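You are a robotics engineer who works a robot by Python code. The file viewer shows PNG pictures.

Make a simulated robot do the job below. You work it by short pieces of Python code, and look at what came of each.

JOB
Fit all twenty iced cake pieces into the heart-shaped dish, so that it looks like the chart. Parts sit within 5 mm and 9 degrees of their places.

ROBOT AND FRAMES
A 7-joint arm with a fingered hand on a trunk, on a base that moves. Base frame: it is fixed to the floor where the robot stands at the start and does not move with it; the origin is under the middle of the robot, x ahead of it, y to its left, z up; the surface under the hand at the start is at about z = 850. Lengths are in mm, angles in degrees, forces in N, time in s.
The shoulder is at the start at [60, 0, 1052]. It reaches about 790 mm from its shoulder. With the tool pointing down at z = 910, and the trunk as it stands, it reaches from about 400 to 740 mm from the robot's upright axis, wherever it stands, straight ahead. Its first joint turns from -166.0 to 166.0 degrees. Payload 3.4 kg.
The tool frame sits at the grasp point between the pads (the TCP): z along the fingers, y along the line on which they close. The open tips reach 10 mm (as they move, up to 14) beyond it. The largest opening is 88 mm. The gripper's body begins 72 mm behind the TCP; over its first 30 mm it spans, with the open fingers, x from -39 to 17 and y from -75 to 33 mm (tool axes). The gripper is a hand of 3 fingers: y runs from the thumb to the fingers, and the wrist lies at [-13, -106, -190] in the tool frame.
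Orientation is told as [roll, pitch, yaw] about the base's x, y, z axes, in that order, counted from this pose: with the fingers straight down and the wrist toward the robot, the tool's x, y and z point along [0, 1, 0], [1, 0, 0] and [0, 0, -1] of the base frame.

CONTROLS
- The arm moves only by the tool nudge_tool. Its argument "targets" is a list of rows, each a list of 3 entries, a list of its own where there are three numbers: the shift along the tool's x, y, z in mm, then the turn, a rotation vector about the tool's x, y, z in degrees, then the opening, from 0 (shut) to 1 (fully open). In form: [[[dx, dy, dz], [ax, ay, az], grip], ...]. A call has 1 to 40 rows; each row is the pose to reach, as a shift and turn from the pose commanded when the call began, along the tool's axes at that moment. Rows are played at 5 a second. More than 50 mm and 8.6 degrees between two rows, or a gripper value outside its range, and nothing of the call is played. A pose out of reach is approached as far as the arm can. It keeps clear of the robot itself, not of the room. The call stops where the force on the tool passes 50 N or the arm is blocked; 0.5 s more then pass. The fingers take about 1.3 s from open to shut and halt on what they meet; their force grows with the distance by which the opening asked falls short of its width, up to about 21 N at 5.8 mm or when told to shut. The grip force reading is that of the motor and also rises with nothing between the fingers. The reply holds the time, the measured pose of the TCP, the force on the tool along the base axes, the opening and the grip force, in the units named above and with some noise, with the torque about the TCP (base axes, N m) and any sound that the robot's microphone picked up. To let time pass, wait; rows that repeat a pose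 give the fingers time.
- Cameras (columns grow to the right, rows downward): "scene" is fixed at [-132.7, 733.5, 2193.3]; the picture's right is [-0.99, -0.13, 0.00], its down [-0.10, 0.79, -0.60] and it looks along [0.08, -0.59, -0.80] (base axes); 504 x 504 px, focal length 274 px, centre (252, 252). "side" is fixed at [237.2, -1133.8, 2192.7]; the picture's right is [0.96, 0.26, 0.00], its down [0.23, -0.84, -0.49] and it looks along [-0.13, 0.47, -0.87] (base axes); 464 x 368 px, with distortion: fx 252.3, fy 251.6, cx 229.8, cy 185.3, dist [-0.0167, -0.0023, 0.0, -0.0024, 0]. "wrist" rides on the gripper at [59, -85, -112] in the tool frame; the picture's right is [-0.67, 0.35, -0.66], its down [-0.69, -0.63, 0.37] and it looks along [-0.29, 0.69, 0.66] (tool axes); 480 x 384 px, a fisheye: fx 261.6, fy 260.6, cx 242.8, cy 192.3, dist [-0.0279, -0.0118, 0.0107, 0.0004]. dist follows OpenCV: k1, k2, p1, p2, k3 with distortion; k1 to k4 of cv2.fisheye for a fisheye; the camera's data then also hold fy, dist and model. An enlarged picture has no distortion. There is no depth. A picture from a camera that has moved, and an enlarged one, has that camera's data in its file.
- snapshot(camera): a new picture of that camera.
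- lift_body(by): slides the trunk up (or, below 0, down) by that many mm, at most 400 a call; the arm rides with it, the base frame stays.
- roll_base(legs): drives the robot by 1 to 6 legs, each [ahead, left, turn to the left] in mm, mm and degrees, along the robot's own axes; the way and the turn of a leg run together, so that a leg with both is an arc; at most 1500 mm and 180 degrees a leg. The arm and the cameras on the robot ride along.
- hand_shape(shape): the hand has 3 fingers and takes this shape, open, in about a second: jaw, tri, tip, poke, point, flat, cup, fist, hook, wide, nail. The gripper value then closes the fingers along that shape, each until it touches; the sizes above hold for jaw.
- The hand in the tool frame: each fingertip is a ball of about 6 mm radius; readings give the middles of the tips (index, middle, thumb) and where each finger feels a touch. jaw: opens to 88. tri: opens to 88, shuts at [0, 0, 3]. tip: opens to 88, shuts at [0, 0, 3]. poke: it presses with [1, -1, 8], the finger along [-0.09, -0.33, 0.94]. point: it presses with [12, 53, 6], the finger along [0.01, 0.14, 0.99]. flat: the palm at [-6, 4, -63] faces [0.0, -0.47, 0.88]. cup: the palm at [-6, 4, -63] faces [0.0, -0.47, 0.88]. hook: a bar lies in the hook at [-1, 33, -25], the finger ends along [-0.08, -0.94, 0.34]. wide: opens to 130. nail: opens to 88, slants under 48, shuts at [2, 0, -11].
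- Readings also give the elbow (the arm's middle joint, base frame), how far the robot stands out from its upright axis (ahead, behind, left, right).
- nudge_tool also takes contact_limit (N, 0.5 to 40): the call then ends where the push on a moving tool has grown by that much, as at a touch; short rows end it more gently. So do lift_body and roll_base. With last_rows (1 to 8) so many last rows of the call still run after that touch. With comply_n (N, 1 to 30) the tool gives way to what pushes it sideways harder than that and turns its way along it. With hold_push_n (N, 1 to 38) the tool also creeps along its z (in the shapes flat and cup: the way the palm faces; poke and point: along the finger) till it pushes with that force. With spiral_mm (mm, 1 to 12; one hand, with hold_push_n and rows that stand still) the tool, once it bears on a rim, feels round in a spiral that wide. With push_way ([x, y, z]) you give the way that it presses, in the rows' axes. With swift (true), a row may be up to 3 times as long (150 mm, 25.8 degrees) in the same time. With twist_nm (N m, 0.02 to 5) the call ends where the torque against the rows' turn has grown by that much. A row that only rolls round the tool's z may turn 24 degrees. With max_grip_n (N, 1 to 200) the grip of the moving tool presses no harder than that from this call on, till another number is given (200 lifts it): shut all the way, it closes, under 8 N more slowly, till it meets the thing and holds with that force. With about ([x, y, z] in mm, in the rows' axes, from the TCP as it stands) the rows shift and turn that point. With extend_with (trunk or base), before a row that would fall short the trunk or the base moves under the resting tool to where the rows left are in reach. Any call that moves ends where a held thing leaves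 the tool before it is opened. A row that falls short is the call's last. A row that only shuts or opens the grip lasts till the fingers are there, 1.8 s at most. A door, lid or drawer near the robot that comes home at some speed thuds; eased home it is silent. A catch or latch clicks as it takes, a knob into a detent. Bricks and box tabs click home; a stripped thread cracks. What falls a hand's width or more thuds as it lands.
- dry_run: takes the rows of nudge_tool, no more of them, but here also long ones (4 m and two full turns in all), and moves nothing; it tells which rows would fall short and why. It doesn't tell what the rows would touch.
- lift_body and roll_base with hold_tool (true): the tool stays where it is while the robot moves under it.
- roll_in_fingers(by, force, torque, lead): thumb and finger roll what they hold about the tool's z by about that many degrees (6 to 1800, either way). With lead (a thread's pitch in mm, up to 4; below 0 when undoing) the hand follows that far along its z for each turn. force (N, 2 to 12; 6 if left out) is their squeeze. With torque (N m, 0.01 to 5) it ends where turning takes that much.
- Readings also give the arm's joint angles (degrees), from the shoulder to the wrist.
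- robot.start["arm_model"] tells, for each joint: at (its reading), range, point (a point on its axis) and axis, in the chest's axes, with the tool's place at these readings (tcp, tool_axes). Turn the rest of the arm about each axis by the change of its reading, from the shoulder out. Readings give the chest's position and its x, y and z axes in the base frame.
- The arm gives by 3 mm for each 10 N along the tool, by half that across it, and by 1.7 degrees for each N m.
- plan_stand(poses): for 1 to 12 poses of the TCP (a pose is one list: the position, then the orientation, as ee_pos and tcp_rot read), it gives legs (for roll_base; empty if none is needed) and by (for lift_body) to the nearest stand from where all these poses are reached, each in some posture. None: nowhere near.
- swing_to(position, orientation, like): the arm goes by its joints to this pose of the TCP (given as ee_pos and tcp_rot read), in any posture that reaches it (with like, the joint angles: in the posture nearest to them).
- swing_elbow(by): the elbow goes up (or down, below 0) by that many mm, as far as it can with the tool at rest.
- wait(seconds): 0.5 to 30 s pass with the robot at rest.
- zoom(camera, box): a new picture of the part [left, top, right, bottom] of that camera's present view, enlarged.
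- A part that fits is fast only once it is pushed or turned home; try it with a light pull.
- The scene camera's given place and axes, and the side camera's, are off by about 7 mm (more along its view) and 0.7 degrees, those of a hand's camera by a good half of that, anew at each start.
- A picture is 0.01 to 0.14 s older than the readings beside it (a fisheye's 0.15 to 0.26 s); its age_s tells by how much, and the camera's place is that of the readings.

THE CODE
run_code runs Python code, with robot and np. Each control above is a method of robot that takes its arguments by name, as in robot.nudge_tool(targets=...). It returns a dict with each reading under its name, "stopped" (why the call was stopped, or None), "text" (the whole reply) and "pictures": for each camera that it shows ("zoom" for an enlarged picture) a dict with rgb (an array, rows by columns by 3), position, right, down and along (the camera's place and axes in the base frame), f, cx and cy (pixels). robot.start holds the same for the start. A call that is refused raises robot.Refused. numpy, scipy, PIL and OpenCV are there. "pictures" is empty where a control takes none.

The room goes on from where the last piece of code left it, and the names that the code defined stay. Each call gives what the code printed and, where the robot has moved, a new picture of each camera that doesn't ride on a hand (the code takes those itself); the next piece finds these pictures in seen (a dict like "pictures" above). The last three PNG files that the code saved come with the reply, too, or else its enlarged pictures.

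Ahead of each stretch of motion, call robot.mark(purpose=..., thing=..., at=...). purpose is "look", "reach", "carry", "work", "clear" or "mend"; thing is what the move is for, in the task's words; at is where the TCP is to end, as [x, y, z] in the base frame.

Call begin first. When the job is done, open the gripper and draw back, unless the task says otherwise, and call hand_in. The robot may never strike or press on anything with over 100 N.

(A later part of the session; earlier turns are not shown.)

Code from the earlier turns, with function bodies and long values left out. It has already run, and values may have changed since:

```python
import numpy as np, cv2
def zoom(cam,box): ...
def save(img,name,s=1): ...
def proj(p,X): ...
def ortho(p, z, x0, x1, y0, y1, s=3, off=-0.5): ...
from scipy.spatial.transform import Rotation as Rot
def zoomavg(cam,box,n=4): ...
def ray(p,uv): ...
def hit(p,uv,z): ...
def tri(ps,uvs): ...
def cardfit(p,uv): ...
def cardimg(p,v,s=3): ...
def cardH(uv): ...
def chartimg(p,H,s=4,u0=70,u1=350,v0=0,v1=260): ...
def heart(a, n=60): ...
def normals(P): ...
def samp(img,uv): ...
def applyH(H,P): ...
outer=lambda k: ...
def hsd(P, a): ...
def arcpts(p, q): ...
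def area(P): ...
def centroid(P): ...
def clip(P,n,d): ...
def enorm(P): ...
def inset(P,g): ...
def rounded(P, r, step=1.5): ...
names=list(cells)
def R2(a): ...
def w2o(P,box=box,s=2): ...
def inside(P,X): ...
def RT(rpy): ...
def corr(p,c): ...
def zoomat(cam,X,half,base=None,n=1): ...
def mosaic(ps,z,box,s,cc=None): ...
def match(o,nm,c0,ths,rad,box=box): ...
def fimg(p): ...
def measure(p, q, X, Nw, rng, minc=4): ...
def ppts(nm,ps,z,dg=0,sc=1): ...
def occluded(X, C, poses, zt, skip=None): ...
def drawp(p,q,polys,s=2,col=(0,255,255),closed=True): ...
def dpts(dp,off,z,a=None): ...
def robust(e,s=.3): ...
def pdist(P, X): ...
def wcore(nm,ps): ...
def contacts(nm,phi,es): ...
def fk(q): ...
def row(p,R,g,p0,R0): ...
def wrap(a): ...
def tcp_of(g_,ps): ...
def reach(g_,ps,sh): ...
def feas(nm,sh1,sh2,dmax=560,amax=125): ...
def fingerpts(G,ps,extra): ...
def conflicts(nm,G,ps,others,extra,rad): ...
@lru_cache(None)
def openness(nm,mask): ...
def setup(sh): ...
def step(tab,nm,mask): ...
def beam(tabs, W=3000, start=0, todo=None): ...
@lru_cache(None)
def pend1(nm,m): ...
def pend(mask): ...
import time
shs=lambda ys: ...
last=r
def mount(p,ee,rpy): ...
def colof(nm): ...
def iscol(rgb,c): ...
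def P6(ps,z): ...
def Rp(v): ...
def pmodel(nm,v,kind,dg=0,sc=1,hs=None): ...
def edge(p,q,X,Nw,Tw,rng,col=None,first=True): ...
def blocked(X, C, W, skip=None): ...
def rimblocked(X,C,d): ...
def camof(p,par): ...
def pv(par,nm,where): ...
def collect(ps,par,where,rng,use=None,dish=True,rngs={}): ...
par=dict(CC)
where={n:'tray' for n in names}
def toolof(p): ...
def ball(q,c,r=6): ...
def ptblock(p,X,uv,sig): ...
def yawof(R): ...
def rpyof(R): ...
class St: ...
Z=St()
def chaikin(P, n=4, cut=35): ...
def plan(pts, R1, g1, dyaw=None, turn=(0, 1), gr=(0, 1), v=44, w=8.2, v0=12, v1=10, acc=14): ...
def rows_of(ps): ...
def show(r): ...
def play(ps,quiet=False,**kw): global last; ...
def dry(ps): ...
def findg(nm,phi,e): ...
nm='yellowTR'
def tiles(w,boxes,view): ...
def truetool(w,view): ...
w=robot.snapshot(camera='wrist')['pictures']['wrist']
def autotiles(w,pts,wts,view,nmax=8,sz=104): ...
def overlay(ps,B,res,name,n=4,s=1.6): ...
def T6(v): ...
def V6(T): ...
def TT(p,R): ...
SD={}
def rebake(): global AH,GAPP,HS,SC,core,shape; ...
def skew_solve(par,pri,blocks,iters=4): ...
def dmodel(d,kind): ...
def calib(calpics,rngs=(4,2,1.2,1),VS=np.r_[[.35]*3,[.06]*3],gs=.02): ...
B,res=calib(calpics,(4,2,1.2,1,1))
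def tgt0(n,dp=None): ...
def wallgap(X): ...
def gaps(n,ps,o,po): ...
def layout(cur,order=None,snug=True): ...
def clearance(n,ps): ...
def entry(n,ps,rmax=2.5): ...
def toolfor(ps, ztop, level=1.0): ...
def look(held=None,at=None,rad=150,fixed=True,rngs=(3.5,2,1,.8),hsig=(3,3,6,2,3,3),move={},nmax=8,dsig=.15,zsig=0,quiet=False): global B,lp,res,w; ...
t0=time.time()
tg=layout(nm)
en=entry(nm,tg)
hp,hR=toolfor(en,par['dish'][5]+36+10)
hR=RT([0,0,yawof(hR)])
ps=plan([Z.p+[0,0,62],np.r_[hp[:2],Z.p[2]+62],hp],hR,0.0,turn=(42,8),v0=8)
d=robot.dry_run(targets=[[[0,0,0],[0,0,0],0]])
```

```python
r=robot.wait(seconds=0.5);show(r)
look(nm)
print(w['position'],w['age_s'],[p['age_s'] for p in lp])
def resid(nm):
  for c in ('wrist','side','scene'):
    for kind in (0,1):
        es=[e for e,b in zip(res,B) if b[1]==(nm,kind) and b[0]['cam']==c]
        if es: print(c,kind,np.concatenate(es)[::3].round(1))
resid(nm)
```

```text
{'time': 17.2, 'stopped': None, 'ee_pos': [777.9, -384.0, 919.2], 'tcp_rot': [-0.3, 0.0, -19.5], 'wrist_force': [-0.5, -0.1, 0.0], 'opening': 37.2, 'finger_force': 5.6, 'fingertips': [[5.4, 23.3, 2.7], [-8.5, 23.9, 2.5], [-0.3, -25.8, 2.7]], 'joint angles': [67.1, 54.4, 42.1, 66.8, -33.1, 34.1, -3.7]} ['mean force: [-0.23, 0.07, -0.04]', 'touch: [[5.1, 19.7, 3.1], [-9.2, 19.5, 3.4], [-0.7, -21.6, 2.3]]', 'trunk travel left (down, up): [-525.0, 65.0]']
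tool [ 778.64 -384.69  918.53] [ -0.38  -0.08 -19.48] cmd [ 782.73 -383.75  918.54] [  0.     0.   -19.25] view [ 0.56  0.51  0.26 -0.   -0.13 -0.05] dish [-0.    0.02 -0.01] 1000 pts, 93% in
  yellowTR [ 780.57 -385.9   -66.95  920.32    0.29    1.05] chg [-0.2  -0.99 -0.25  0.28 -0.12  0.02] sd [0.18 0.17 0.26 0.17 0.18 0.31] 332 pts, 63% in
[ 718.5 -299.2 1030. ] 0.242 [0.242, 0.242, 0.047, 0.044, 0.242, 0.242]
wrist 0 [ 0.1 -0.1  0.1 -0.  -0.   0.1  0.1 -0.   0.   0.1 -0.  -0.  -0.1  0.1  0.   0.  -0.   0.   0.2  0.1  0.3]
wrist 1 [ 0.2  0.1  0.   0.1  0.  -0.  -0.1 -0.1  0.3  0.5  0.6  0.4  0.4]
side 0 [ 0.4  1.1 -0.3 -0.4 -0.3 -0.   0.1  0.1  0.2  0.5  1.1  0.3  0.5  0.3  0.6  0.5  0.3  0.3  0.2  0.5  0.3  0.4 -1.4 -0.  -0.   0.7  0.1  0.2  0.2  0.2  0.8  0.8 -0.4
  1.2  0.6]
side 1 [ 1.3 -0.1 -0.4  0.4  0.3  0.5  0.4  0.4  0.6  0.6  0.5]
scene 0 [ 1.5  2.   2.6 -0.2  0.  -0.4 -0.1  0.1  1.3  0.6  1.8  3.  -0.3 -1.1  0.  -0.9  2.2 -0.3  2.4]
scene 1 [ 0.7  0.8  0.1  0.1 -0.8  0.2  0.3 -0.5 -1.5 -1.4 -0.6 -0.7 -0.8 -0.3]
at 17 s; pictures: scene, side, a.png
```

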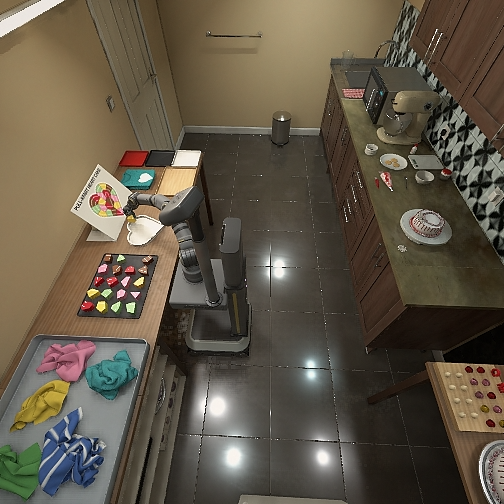

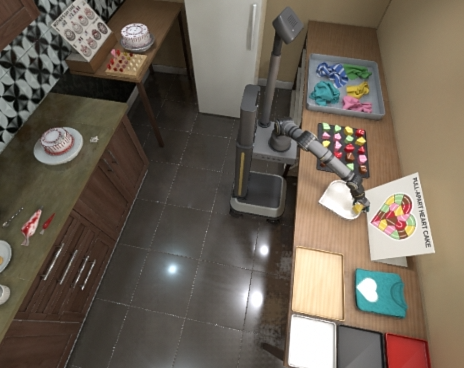

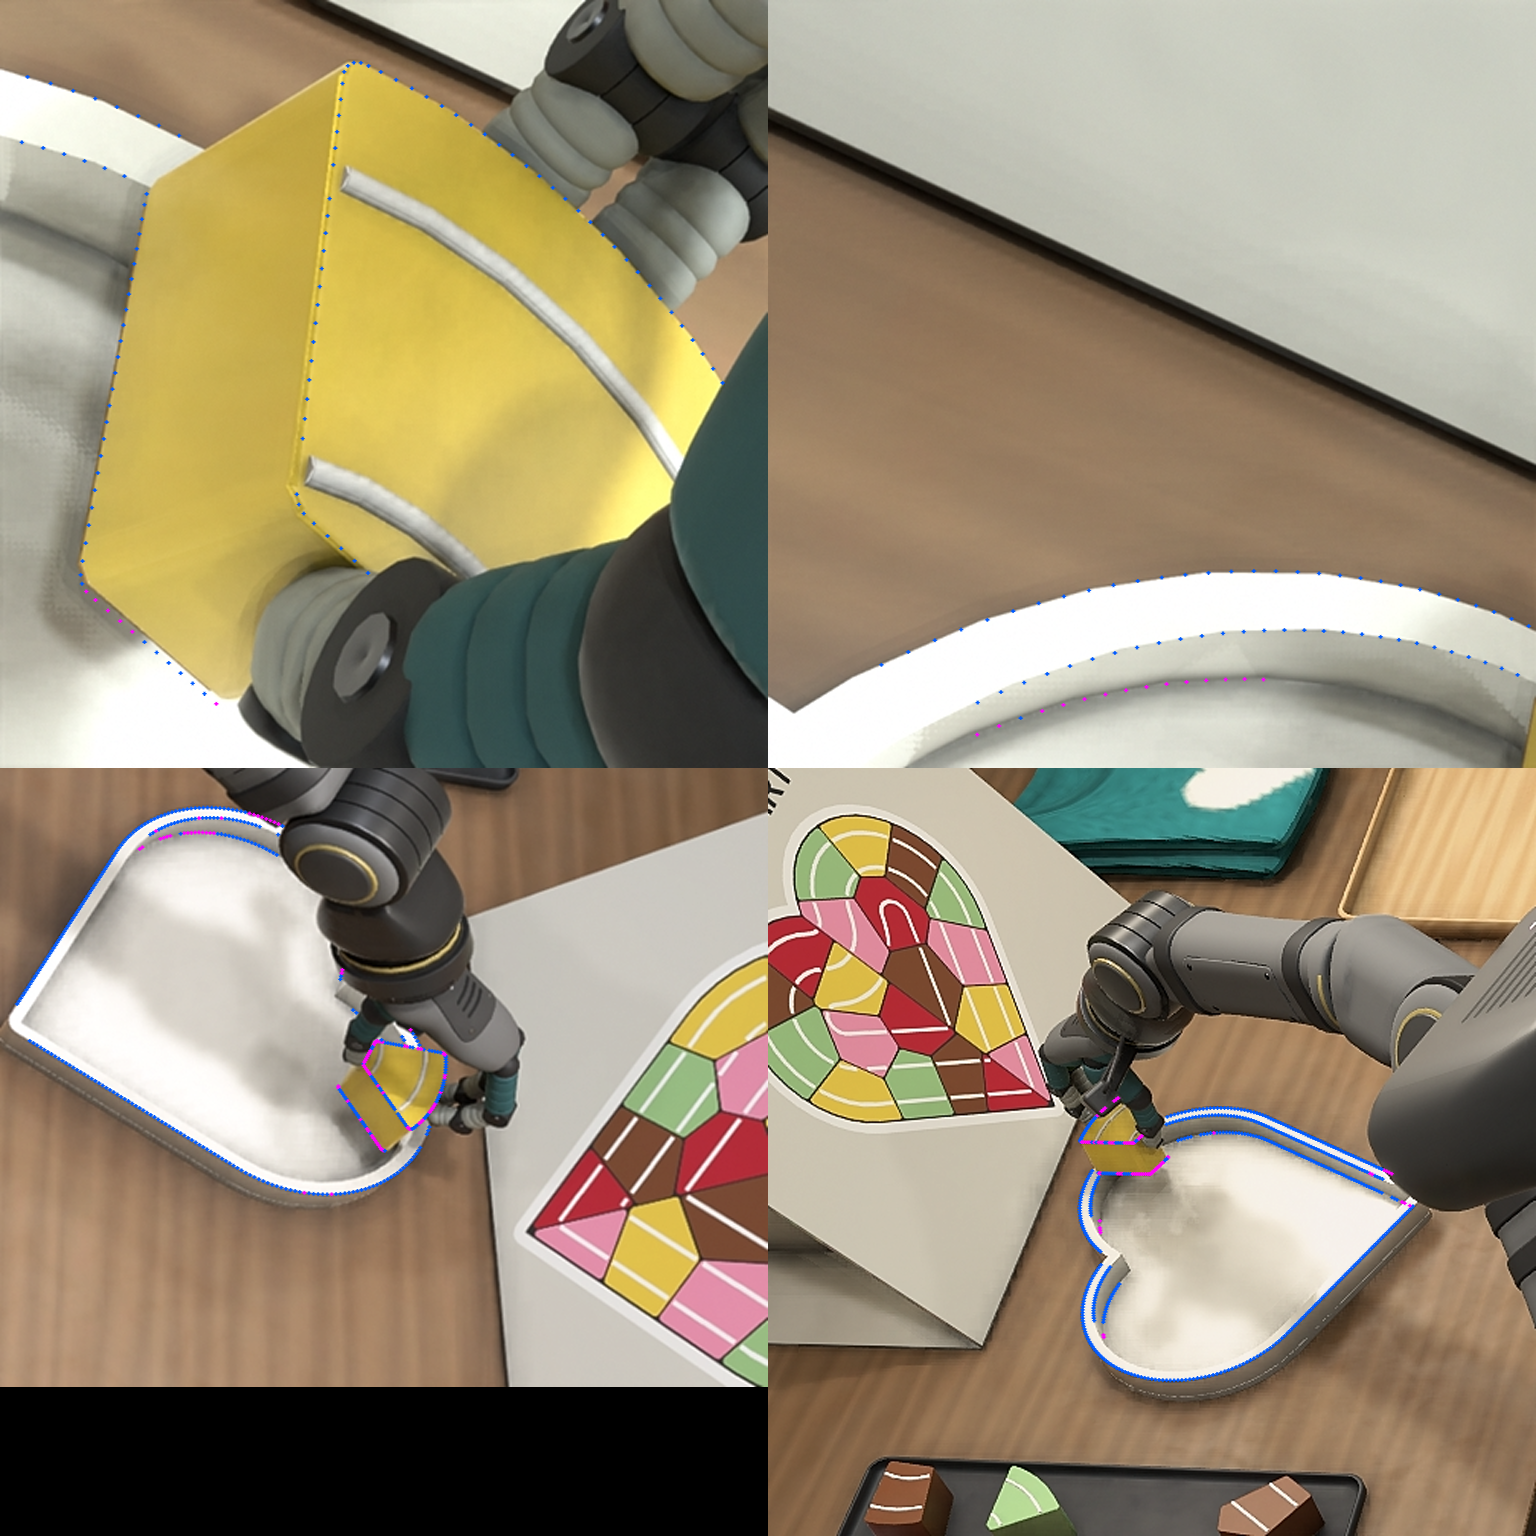

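```python
def skew_solve(par,pri,blocks,iters=4):
    free=[k for k in par if k in pri];off={};n=0
    for k in free: off[k]=n;n+=len(par[k])
    for it in range(iters):
        A=np.zeros((n,n));b=np.zeros(n);res=[];cache={}
        for k in free:
            mu,sg=pri[k];w=1/np.maximum(np.broadcast_to(sg,len(par[k])),1e-5)**2;s=slice(off[k],off[k]+len(w));A[s,s]+=np.diag(w);b[s]+=w*(mu-par[k])
        for p,key,fun,pn,idx,m,sig in blocks:
            if key not in cache:
                X0=fun(par)[0];dX={}
                for k in pn:
                    if k in off:
                        dd=[]
                        for j in range(len(par[k])):
                            if np.broadcast_to(pri[k][1],len(par[k]))[j]==0: dd.append(0*X0);continue
                            pp=dict(par);pp[k]=par[k].copy();pp[k][j]+=1e-3;dd.append((fun(pp)[0]-X0)/1e-3)
                        dX[k]=np.array(dd)
                cache[key]=(X0,dX)
            X0,dX=cache[key];ck=(id(p),)
            if ck not in cache: cache[ck]=camof(p,par)
            q=cache[ck];R=np.array([q['right'],q['down'],q['along']]);Xc=(X0[idx]-q['position'])@R.T;e=(Xc*m).sum(1)
            me=m-Xc*(e/(Xc*Xc).sum(1))[:,None]
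            Jc=np.c_[-me,np.cross(Xc,me)*np.pi/180];mw=me@R;Jd={}
            for k in (p['cam'],p.get('view')):
                if k in off: Jd[k]=Jc
            for k,d in dX.items(): Jd[k]=Jd.get(k,0)+(d[:,idx]*mw).sum(-1).T
            res.append(e)
            if not Jd: continue
            J=np.hstack(list(Jd.values()));ii=np.concatenate([np.arange(off[k],off[k]+len(par[k])) for k in Jd])
            cs=[6,3,2,2][min(it+max(0,4-iters),3)];w=0.15/sig**2/(1+(e/(cs*sig))**2)**(1 if it<2 else 2)
            A[np.ix_(ii,ii)]+=J.T@(J*w[:,None]);b[ii]-=J.T@(w*e)
        dx=np.linalg.solve(A,b)
        for k in free: par[k]=par[k]+dx[off[k]:off[k]+len(par[k])]
    Cv=np.linalg.inv(A);return res,{k:np.sqrt(np.diag(Cv)[off[k]:off[k]+len(par[k])]) for k in free}
def pv(par,nm,where):
    v=par[nm]
    if where=='held':
        tp,tR=toolof(corr(Z.w,par[Z.view]));return V6(TT(tp,tR)@Z.ih0)+par['ih']
    return v if where=='free' else np.r_[v[:3],par['z'][0 if where=='tray' else 1],0,0]
def collect(ps,par,where,rng,use=None,dish=True,rngs={}):
    W={nm:pv(par,nm,w) for nm,w in where.items()};blocks=[]
    for p in ps:
        q=camof(p,par);C=q['position'];h,w_=p['rgb'].shape[:2];fx=p['cam']!='wrist'
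        for nm in (use if use is not None else where):
            c=np.r_[W[nm][:2],W[nm][3]-15];dep=(c-C)@q['along']
            if dep<20 or (np.abs(proj(q,c)-[w_/2,h/2])>np.array([w_,h])/2+60*q['f']/dep).any(): continue
            for kind in ((0,) if fx else (0,1)):
                fun=lambda P,nm=nm,kind=kind,wh=where[nm]: pmodel(nm,pv(P,nm,wh),kind,P['g'][0],P['g'][1],P['g'][2])
                X,N_,T_=fun(par);ok=~blocked(X,C,W,nm)
                if kind:
                    d=C-X;ok&=((d*N_).sum(1)/np.linalg.norm(d,axis=1)>.2)&~rimblocked(X,C,par['dish'])
                if ok.sum()<3: continue
                i0=np.where(ok)[0];e=edge(p,q,X[ok],N_[ok],T_[ok],rngs.get(nm,rng),colof(nm),first=kind==0)
                if e: blocks.append((p,(nm,kind),fun,('ih',Z.view) if where[nm]=='held' else (nm,'z','g'),i0[e[0]],e[1],np.maximum(e[2],.14)*(1+.5*kind)))
        if dish:
            for kind in range(2):
                fun=lambda P,kind=kind: dmodel(P['dish'],kind)
                X,N_,T_=fun(par);d=C-X;ok=~blocked(X,C,W)
                if kind!=1: ok&=(d*N_).sum(1)/np.linalg.norm(d,axis=1)<-.15
                if ok.sum()<3: continue
                i0=np.where(ok)[0];e=edge(p,q,X[ok],N_[ok],T_[ok],rngs.get('dish',rng),'dish' if kind==1 else 'dishin',first=False)
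                if e: blocks.append((p,('dish',kind),fun,('dish',),i0[e[0]],e[1],np.maximum(e[2],.14)))
    return blocks
def look(held=None,at=None,rad=150,fixed=True,rngs=(3,2,1,.8),hsig=(1,1,1.5,.6,1,1),move={},nmax=8,dsig=.15,zsig=0,ontray=False,pic=True):
    global w,B,res,lp
    w=robot.snapshot(camera='wrist')['pictures']['wrist'];view='v%d'%Z.nv;Z.nv+=1;Z.view=view;Z.w=w;par[view]=np.zeros(6)
    tp,tR=toolof(w);at=tp if at is None else at;move=dict(move)
    if held and ontray:
        par[held]=pv(par,held,where[held]).copy();where[held]='free';move[held]=(3,3,6,.25,.5,.5)
    elif held:
        Z.ih0=Z.inhand.copy();par['ih']=np.zeros(6);where[held]='held';par[held]=pv(par,held,'held')
    use=[n for n in names if np.linalg.norm(par[n][:2]-at[:2])<rad or n==held]
    pts=[];wts=[]
    for n in use:
        for kind in (0,1):
            X=pmodel(n,pv(par,n,where[n]),kind)[0][::2];pts.append(X);d=np.linalg.norm(X[:,:2]-at[:2],axis=1)
            wts.append((20 if n==held else 4 if n in move else 1)*(.4 if kind else 1)*np.exp(-d/70)*2)
    X=dmodel(par['dish'],1)[0];pts.append(X);wts.append(2*np.exp(-np.linalg.norm(X[:,:2]-at[:2],axis=1)/120))
    lp=autotiles(w,np.vstack(pts),np.concatenate(wts),view,nmax)
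    pri={view:(np.zeros(6),np.r_[[.6]*3,[.08]*3])}
    if fixed:
        c=np.r_[at[:2],890];fx=[zoomat('side',c,38,n=2),zoomat('scene',c,42,n=2)];lp=lp[:2]+fx+lp[2:]
        for p,k in zip(fx,('ds','dc')): p['view']=k;par[k]=np.zeros(6);pri[k]=(np.zeros(6),np.r_[[.2]*3,[.003]*3])
    if held and not ontray: pri['ih']=(np.zeros(6),np.array(hsig,float))
    for n in use:
        if where[n]!='held': pri[n]=(par[n].copy(),np.array(move.get(n,(.12,.12,.25) if where[n]!='free' else (.12,.12,.25,.2,.4,.4)),float))
    pri['dish']=(par['dish'].copy(),np.r_[dsig,dsig,dsig/3,0,0,0,0,0])
    if zsig: pri['z']=(par['z'].copy(),np.r_[0,zsig])
    for rng in rngs:
        B=collect(lp,par,where,min(rng,2 if rng==rngs[0] else 1),use=use,rngs={n:rng for n in list(move)+[held]});res,sd=skew_solve(par,pri,B)
    SD.update(sd);Z.tp,Z.tR=truetool(w,view)
    def stat(n):
        es=[e for e,b in zip(res,B) if b[1][0]==n];e=np.concatenate(es) if es else np.zeros(0);Z.q[n]=(len(e),np.mean(np.abs(e)<.45) if len(e) else 0);return '%d pts, %d%% in'%(len(e),100*Z.q[n][1])
    print('tool',Z.tp.round(2),rpyof(Z.tR).round(2),'-cmd',(Z.tp-Z.p).round(2),wrap(rpyof(Z.tR)-rpyof(Z.R)).round(2),'view',par[view].round(2),'dish',(par['dish']-pri['dish'][0])[:3].round(2),stat('dish'))
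    if held and not ontray:
        par[held]=pv(par,held,'held');where[held]='free';print('  held',held,par[held].round(2),'slip',par['ih'].round(2),'sd',sd['ih'].round(2),stat(held))
    if held: Z.inhand=np.linalg.inv(TT(Z.tp,Z.tR))@T6(par[held])
    for n in use:
        if n in pri and (n in move or np.abs(par[n]-pri[n][0]).max()>.3): print('  ',n,par[n].round(2),'chg',(par[n]-pri[n][0]).round(2),'sd',sd[n].round(2),stat(n))
    if pic: overlay(lp,B,res,'a.png',s=1.25)
# in-hand pose as measured on the tray, taken as level
Z.inhand=np.linalg.inv(TT(np.array([663.08,-91.71,886.52]),RT([-.01,.08,-108.75])))@T6(np.array([661.98,-93.43,-156.23,888.8,.4,.2]))
look(nm);resid(nm)
```

```text
tool [ 778.73 -384.75  918.46] [ -0.37  -0.04 -19.46] -cmd [-3.99 -1.   -0.08] [-0.37 -0.04 -0.21] view [ 0.67  0.46  0.39  0.01 -0.08 -0.03] dish [-0.01  0.03 -0.01] 819 pts, 97% in
  held yellowTR [ 780.46 -385.82  -67.18  920.52    0.11    1.24] slip [ 0.02  0.03 -0.24 -0.23  0.69  0.83] sd [0.17 0.12 0.33 0.21 0.23 0.37] 261 pts, 65% in
wrist 0 [ 0.4 -0.1  0.1 -0.   0.   0.1  0.  -0.   0.   0.1 -0.1 -0.1 -0.1 -0.2  0.1  0.   0.   0.   0.1  0.1  0.1]
wrist 1 [ 0.1  0.  -0.1  0.  -0.  -0.1 -0.1 -0.2  0.3  0.7  0.7  0.5  0.6]
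side 0 [ 0.5  1.1  1.2 -0.6  2.5 -0.1  0.   0.   0.2  0.3  0.8 -0.1  0.3  0.1  0.4  0.4  0.1  0.4  0.2  0.5  0.2  0.4  0.2 -1.7  0.  -0.2  0.2 -1.7  0.2  0.6  0.9  1.1 -0.7
 -0.7  1.2]
scene 0 [ 1.3  2.1  2.7 -0.2  0.  -0.4 -0.1  0.1  1.2  0.6  1.8 -0.3 -0.2 -1.2 -0.1 -1.   2.1  2.8  2.3]
at 17 s; pictures: a.png
```

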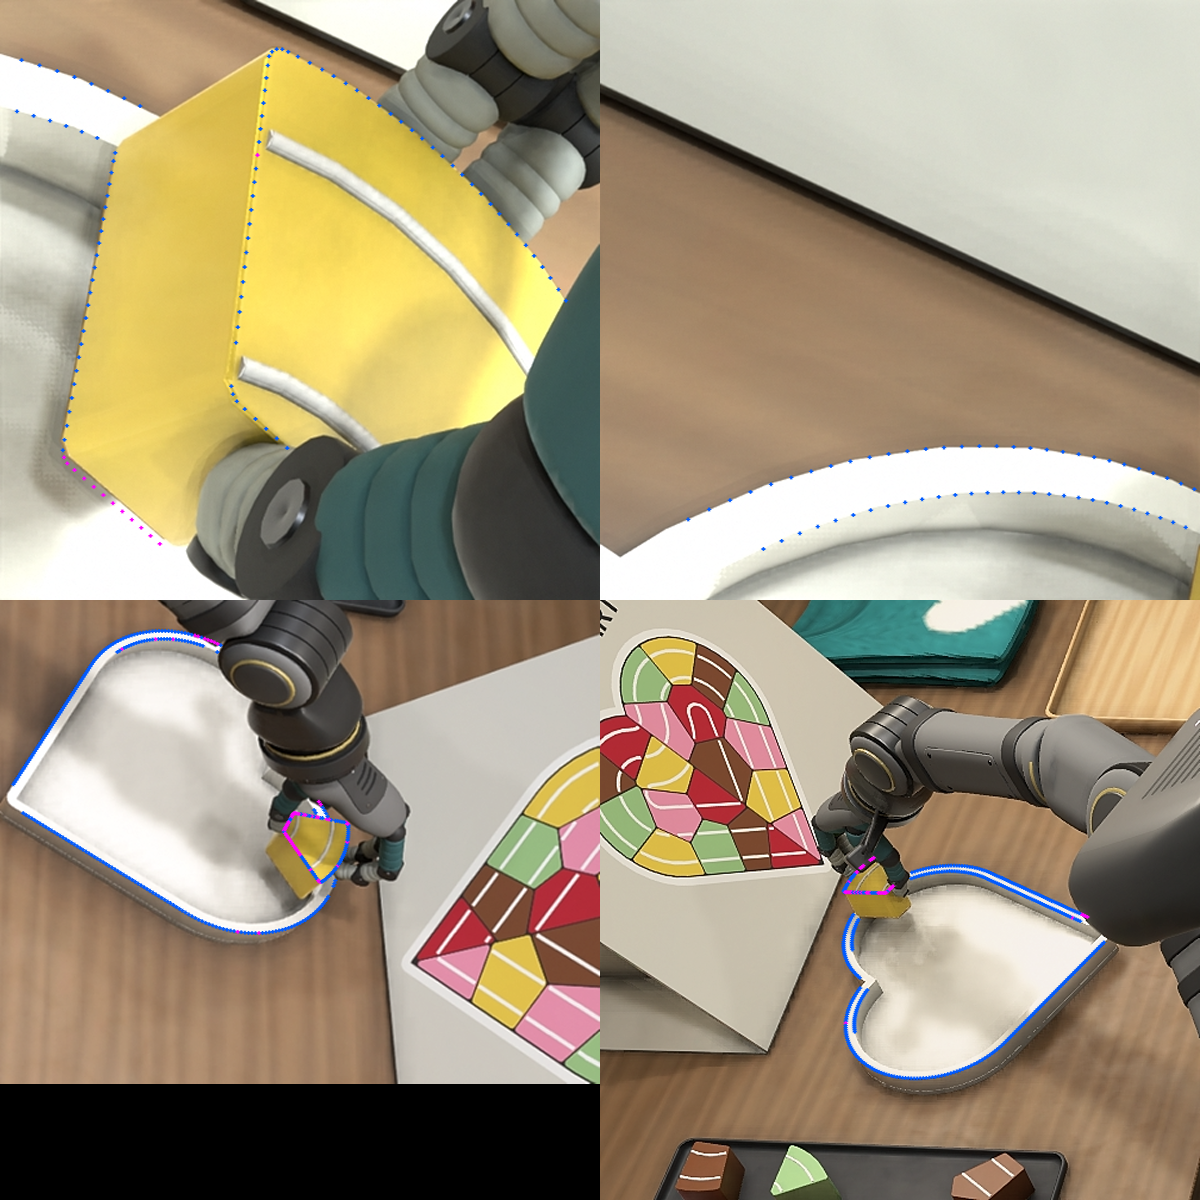

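```python
def toolfor(ps,ztop,level=0.5):
    v=V6(TT(Z.tp,Z.tR)@Z.inhand);tl=v[4:6];n=np.linalg.norm(tl);keep=tl*min(1,.6/max(n,1e-6))
    T=T6(np.r_[ps[:3],ztop,keep])@np.linalg.inv(Z.inhand);return T[:3,3],T[:3,:3]
def sync(): Z.p=Z.tp.copy();Z.R=Z.tR.copy()
sync();zf=par['dish'][6]
tg=layout(nm);en=entry(nm,tg)
seq=[(.5*(par[nm][:3]+en),zf+61),(en,zf+57),(en,zf+52),(en,zf+47),(.5*(en+tg),zf+42.5),(tg,zf+39.5),(tg,zf+37.5)]+[(tg,zf+h) for h in (36.3,35.3,34.3,33.3,32.3,31.5)]
ps=[toolfor(a,b)+(0.0,) for a,b in seq]
robot.mark(purpose='carry',thing='yellow cake piece (upper right lobe)',at=ps[-3][0].round().tolist())
r=play(ps,contact_limit=1.5);print(r['text'])
look(nm,hsig=(1,1,1.5,1.5,1.5,1.5));print(tg)
```

```text
target yellowTR [ 785.88 -385.6   -66.72] off nominal [ 1.52 -0.69  0.12] {'wall': 0.71} | all: min 0.71 med 1.46 max off 1.7
{'time': 19.3, 'stopped': "stopped in row 8: the force on the tool changed by as much as was asked; the commanded pose now lies on the row's line, as far along as the tool got", 'ee_pos': [785.0, -382.8, 895.9], 'tcp_rot': [0.0, -0.4, -19.0], 'wrist_force': [-0.5, 0.1, 1.3], 'opening': 37.2, 'finger_force': 6.4, 'fingertips': [[5.4, 23.3, 2.7], [-8.9, 23.4, 3.0], [0.1, -27.3, 1.9]], 'joint angles': [65.8, 57.0, 40.9, 66.2, -33.5, 31.4, -3.9]} ['touch: [[5.4, 18.8, 2.8], [-10.0, 18.6, 3.1], [0.2, -22.0, 1.9]]', "joints allow a turn about the tool's z of: [80.0, -40.0]", 'trunk travel left (down, up): [-525.0, 65.0]', "stopped in row 8: the force on the tool changed by as much as was asked; the commanded pose now lies on the row's line, as far along as the tool got"]
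time: 19.3
ee_pos: [785.0, -382.8, 895.9]
tcp_rot: [0.0, -0.4, -19.0]
wrist_force: [-0.5, 0.1, 1.3]
torque: [0.0, 0.02, 0.01]
opening: 37.2
finger_force: 6.4
shape: jaw
fingertips: [[5.4, 23.3, 2.7], [-8.9, 23.4, 3.0], [0.1, -27.3, 1.9]]
touch: [[5.4, 18.8, 2.8], [-10.0, 18.6, 3.1], [0.2, -22.0, 1.9]]
joint angles: [65.8, 57.0, 40.9, 66.2, -33.5, 31.4, -3.9]
elbow: [406.0, -232.6, 1171.1]
joints allow a turn about the tool's z of: [80.0, -40.0]
trunk travel left (down, up): [-525.0, 65.0]
robot x, y, heading: [214.0, -46.3, 4.8]
stands out: [588.0, 279.0, 264.0, 420.0]
chest position: [215.4, -43.6, 1051.3]
chest axes: [[0.9967, 0.0812, 0.0002], [-0.0812, 0.9967, 0.0003], [-0.0002, -0.0003, 1.0]]
stopped in row 8: the force on the tool changed by as much as was asked; the commanded pose now lies on the row's line, as far along as the tool got
tool [ 785.4  -382.39  896.79] [ -0.03  -0.6  -18.91] -cmd [0.4  0.41 0.89] [-0.03 -0.2   0.09] view [ 1.21  1.28  0.25  0.08 -0.09  0.  ] dish [0.02 0.04 0.02] 739 pts, 98% in
  held yellowTR [ 787.03 -383.49  -66.08  898.53   -1.08    1.23] slip [-0.09 -0.03  0.54 -0.33 -1.32  0.62] sd [0.17 0.12 0.32 0.22 0.24 0.35] 264 pts, 70% in
[ 785.88362232 -385.60322282  -66.72441156]
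at 19 s; pictures: scene, side, a.png
```

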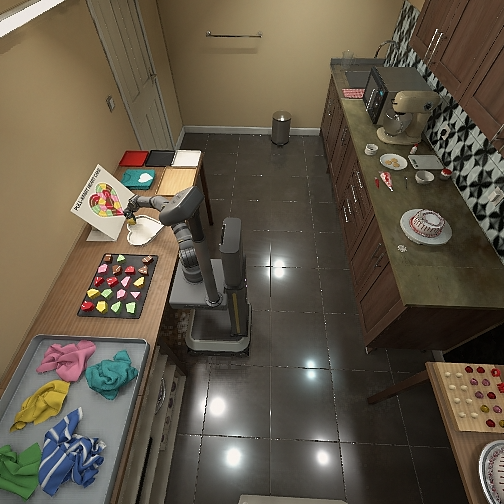

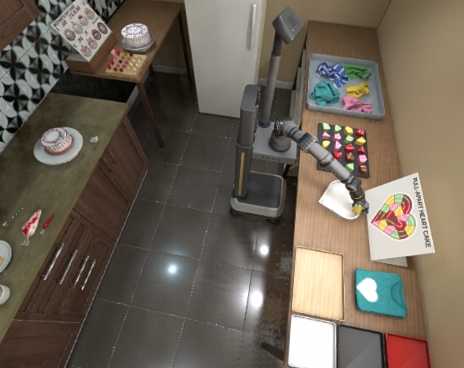

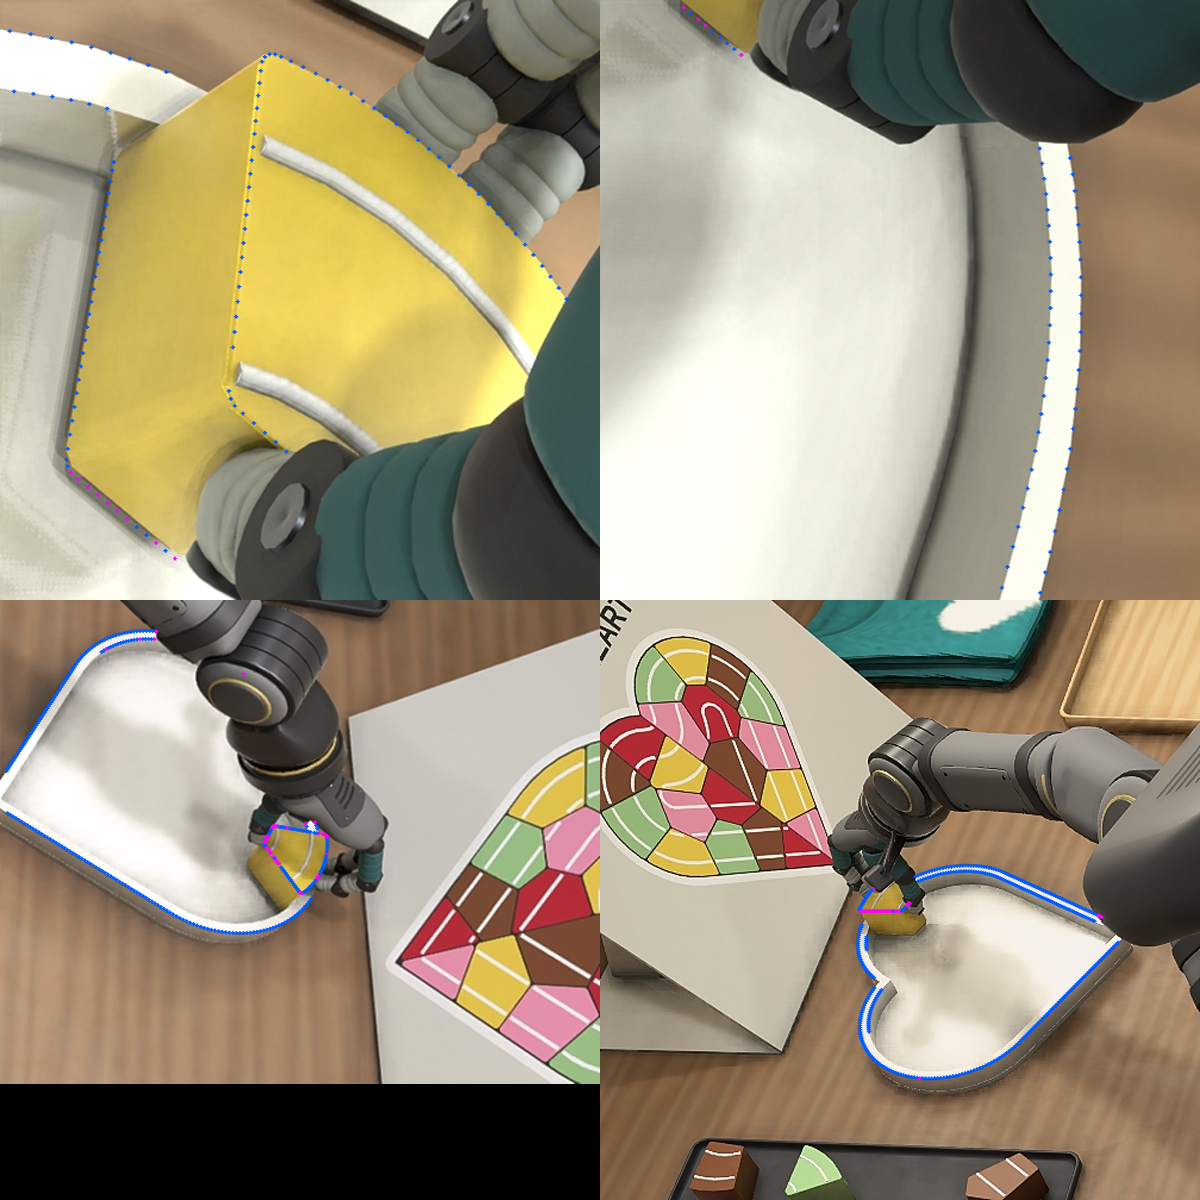

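```python
c=np.r_[par[nm][:2],875];ims=[]
for cam,half in (('side',12),('scene',14)):
    z=zoomat(cam,c,half,n=4);q=corr(z,par[cam]);im=cv2.resize(z['rgb'],None,fx=1.6,fy=1.6,interpolation=cv2.INTER_CUBIC);im2=im.copy()
    for X,col in ((pmodel(nm,par[nm],0)[0],(0,0,255)),(pmodel(nm,par[nm],1)[0],(255,0,0)),(pmodel(nm,par[nm],1,hs=par[nm][3]-zf)[0],(0,160,0))):
        cv2.polylines(im2,[np.int32((proj(q,X)*1.6-.5)*16)],True,col,1,cv2.LINE_AA,4)
    ims.append(np.hstack([im,im2]))
save(ims[0],'a.png');save(ims[1],'b.png')
z=zoom('wrist',[140,180,230,270]);save(z['rgb'],'c.png',2)
```

```text
at 19 s; pictures: a.png, b.png, c.png
```

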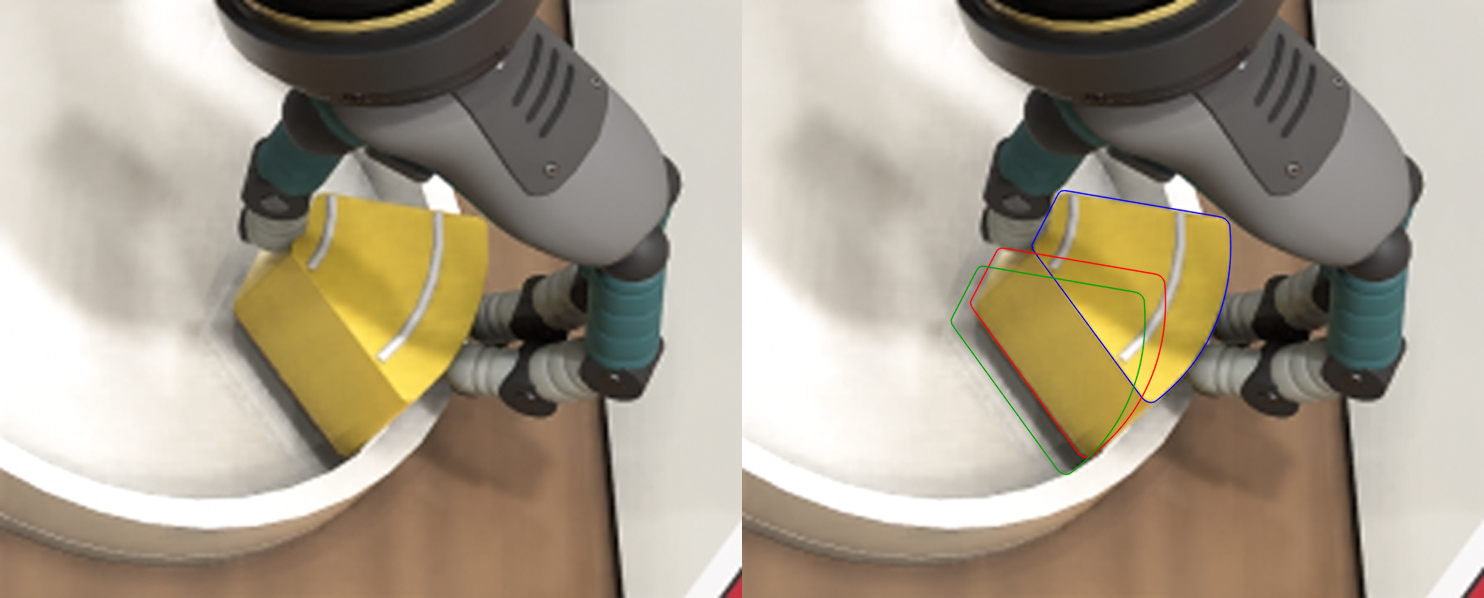

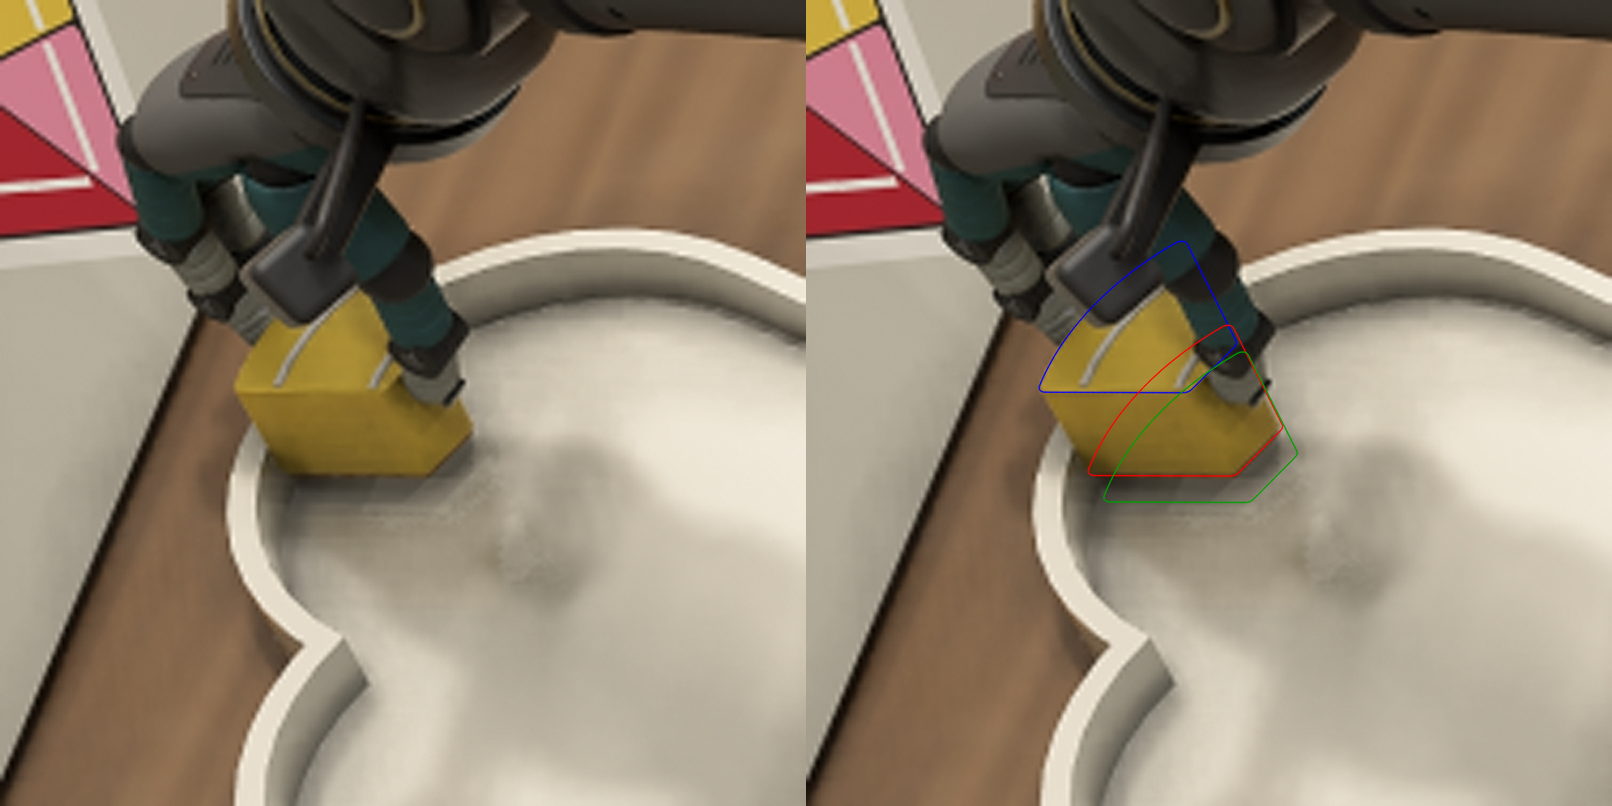

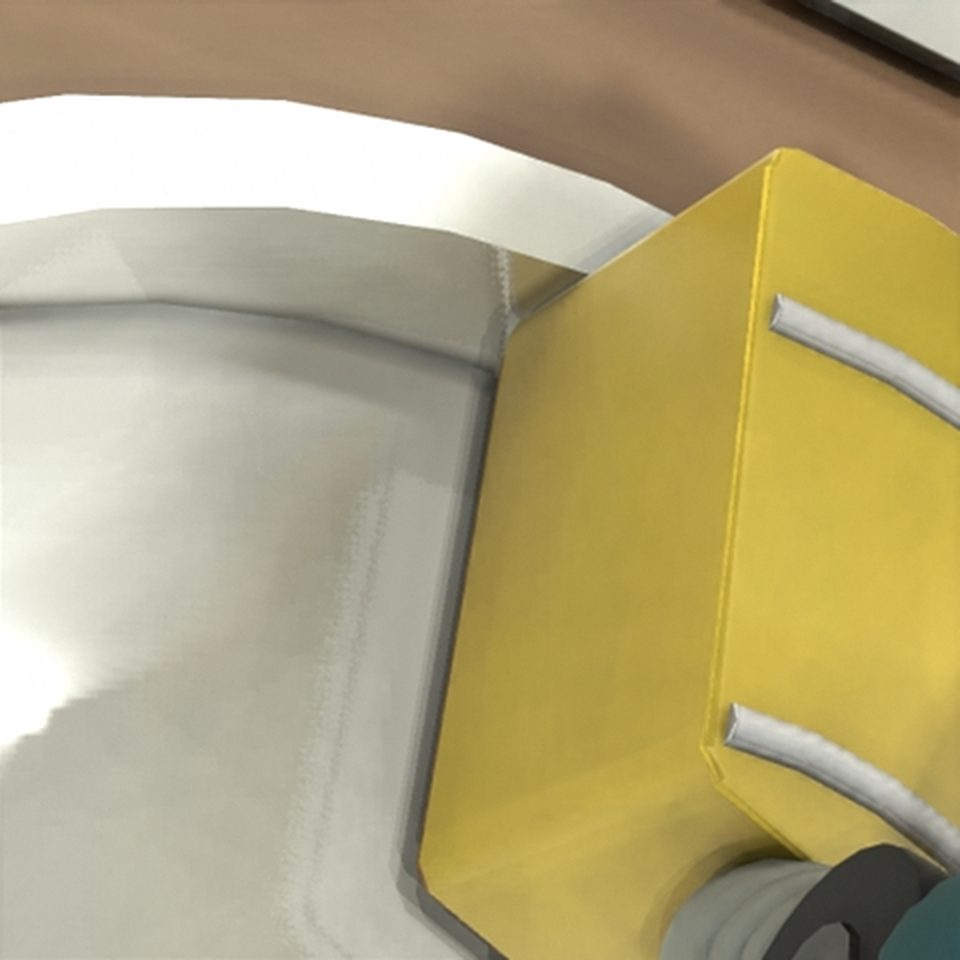

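```python
FK_='fingertips at the last pose, as now bent (base frame)'
def cmdpose(n=10):
    # the commanded pose, from dry runs (nothing moves)
    rng=np.random.default_rng(1);ft=np.array(last['fingertips'],float);A=[];Bv=[]
    for k in range(n):
        s=rng.uniform(-1,1,3)*np.array([60,60,0])+[0,0,-rng.uniform(0,60)];s=s*(1 if k%2 else 2)
        d=robot.dry_run(targets=[[s.tolist(),[0,0,0],float(Z.g)]]);A.append(ft+s);Bv.append(np.array(d[FK_]))
    A=np.vstack(A);Bv=np.vstack(Bv);a,b=A.mean(0),Bv.mean(0);U,_,Vt=np.linalg.svd((Bv-b).T@(A-a));R=U@np.diag([1,1,np.linalg.det(U@Vt)])@Vt
    return b-R@a,R
t0=time.time();cp,cR=cmdpose();print(cp.round(2),rpyof(cR).round(2),time.time()-t0)
print('planned row6,7,8',[p[0].round(2) for p in ps[4:8]],rpyof(ps[7][1]))
print('ee',last['ee_pos'],last['tcp_rot'],'cam',toolof(w)[0].round(2),rpyof(toolof(w)[1]).round(2),'vision',Z.tp.round(2),rpyof(Z.tR).round(2))
for p_,R_,r_ in Z.log:
    Rc=np.array(r_['chest axes']).T;t,Rf,_,_=fk(np.array(r_['joint angles']))
    print(p_.round(1),rpyof(R_).round(2),'ee',r_['ee_pos'],r_['tcp_rot'],'fk',(Rc@t+r_['chest position']).round(1),rpyof(Rc@Rf).round(2),r_['chest position'])
```

```text
[ 785.51 -383.23  896.33] [  0.08  -0.71 -19.03] 2.2368338108062744
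planned row6,7,8 [array([ 783.42, -384.11,  897.26]), array([ 784.18, -384.54,  894.26]), array([ 784.18, -384.54,  892.26]), array([ 784.18, -384.54,  891.06])] [ -0.20459198  -0.66651425 -19.00610433]
ee [785.0, -382.8, 895.9] [0.0, -0.4, -19.0] cam [ 786.35 -380.54  896.53] [  0.06  -0.59 -18.82] vision [ 785.4  -382.39  896.79] [ -0.03  -0.6  -18.91]
[660.8 -89.4 922.2] [   0.      0.   -108.89] ee [661.1, -91.8, 922.1] [0.0, 0.0, -108.9] fk [660.3 -91.3 923.5] [  -0.05    0.14 -108.87] [215.2, -42.6, 1051.7]
[662.2 -91.7 887.2] [   0.      0.   -108.87] ee [661.3, -90.7, 886.2] [-0.1, 0.0, -108.9] fk [661.4 -91.  886.6] [  -0.15    0.04 -108.84] [215.3, -42.6, 1051.7]
[662.2 -91.7 887.2] [   0.      0.   -108.87] ee [661.3, -90.7, 886.2] [-0.1, 0.0, -108.9] fk [661.3 -91.  886.6] [  -0.15    0.04 -108.84] [215.2, -42.6, 1051.7]
[ 782.7 -383.7  918.5] [  0.     0.   -19.25] ee [778.0, -384.1, 919.3] [-0.3, 0.0, -19.5] fk [ 778.6 -384.7  918.3] [ -0.22   0.01 -19.55] [215.4, -43.6, 1051.4]
[ 785.  -382.8  895.9] [  0.   -0.4 -19. ] ee [785.0, -382.8, 895.9] [0.0, -0.4, -19.0] fk [ 785.6 -382.1  896.4] [  0.06  -0.49 -19.01] [215.4, -43.6, 1051.3]
at 19 s; pictures: scene, side
```

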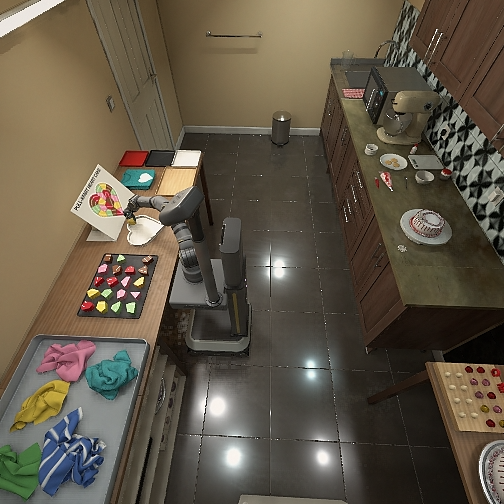

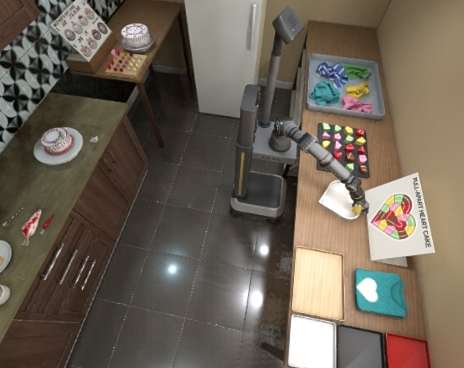

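```python
Z.p,Z.R=cp.copy(),cR.copy()
ih_contact=Z.inhand.copy();Z.inhand=Z.ih0.copy()
ERR=[]
def noteerr(tag):
    e=Z.tp-Z.p;er=np.degrees(Rot.from_matrix(Z.tR@Z.R.T).as_rotvec());ERR.append((tag,Z.p.copy(),yawof(Z.R),e,er,np.array(last['joint angles']),np.array(last['ee_pos'])-Z.p));return e,er
def play(ps,quiet=False,**kw):
    global last
    r=robot.nudge_tool(targets=rows_of(ps),**kw);last=r
    Z.p,Z.R,Z.g=ps[-1]
    if r['stopped'] or 'short' in r['text']: Z.p,Z.R=cmdpose()
    Z.log.append((Z.p.copy(),Z.R.copy(),{k:v for k,v in r.items() if k!='pictures'}))
    if not quiet: show(r)
    return r
def show(r):
    print({k:r.get(k) for k in ('time','ee_pos','wrist_force','opening','finger_force','fingertips','joint angles')},[l for l in r['text'].split('\n') if l.split(':')[0] not in ('time','ee_pos','tcp_rot','wrist_force','torque','opening','finger_force','shape','fingertips','joint angles','elbow','robot x, y, heading','stands out','chest position','chest axes',"joints allow a turn about the tool's z of") and '[-525.0, 65.0]' not in l])
e=np.array([0,.6,.4]);t2=tg+np.r_[-.35,.2,0]
ps=[]
for a,h in [(t2,40.5),(t2,38),(t2,36),(t2,34.5),(t2,33.3),(t2,32.3),(t2,31.3),(t2,30.5)]:
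    p_,R_=toolfor(a,zf+h);ps.append((p_-e,R_,0.0))
print(ps[0][0],rpyof(ps[0][1]))
r=play(ps,contact_limit=3)
look(nm,hsig=(1,1,1.5,1.5,1.5,1.5));print(tg,noteerr('floor'),clearance(nm,par[nm]))
```

```text
[ 783.82783602 -384.93697534  894.86440468] [ -0.03395743  -0.64956469 -19.00895259]
{'time': 21.5, 'ee_pos': [784.7, -384.2, 888.1], 'wrist_force': [0.2, -0.2, 1.2], 'opening': 37.1, 'finger_force': 6.0, 'fingertips': [[5.4, 23.3, 2.7], [-8.9, 23.4, 3.0], [0.1, -27.3, 1.9]], 'joint angles': [65.8, 57.9, 40.5, 66.1, -33.6, 30.6, -4.3]} ['touch: [[4.2, 19.4, 2.8], [-9.1, 19.3, 2.9], [0.8, -21.9, 2.0]]', "stopped in row 8: the force on the tool changed by as much as was asked; the commanded pose now lies on the row's line, as far along as the tool got"]
tool [ 784.66 -384.84  888.52] [ -0.05  -0.53 -18.95] -cmd [0.79 0.06 0.63] [-0.    0.08  0.07] view [ 1.25 -0.16 -0.31  0.03 -0.09 -0.02] dish [-0.03 -0.02 -0.01] 727 pts, 98% in
  held yellowTR [ 786.35 -385.86  -66.69  890.83    0.32    1.22] slip [-0.01  0.04 -0.03  0.24  0.07  0.54] sd [0.17 0.12 0.33 0.22 0.23 0.36] 266 pts, 66% in
[ 785.88362232 -385.60322282  -66.72441156] (array([0.78859274, 0.05881142, 0.63025831]), array([0.02257707, 0.07213652, 0.06892475])) 0.14846861333668615
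at 22 s; pictures: scene, side, a.png
```

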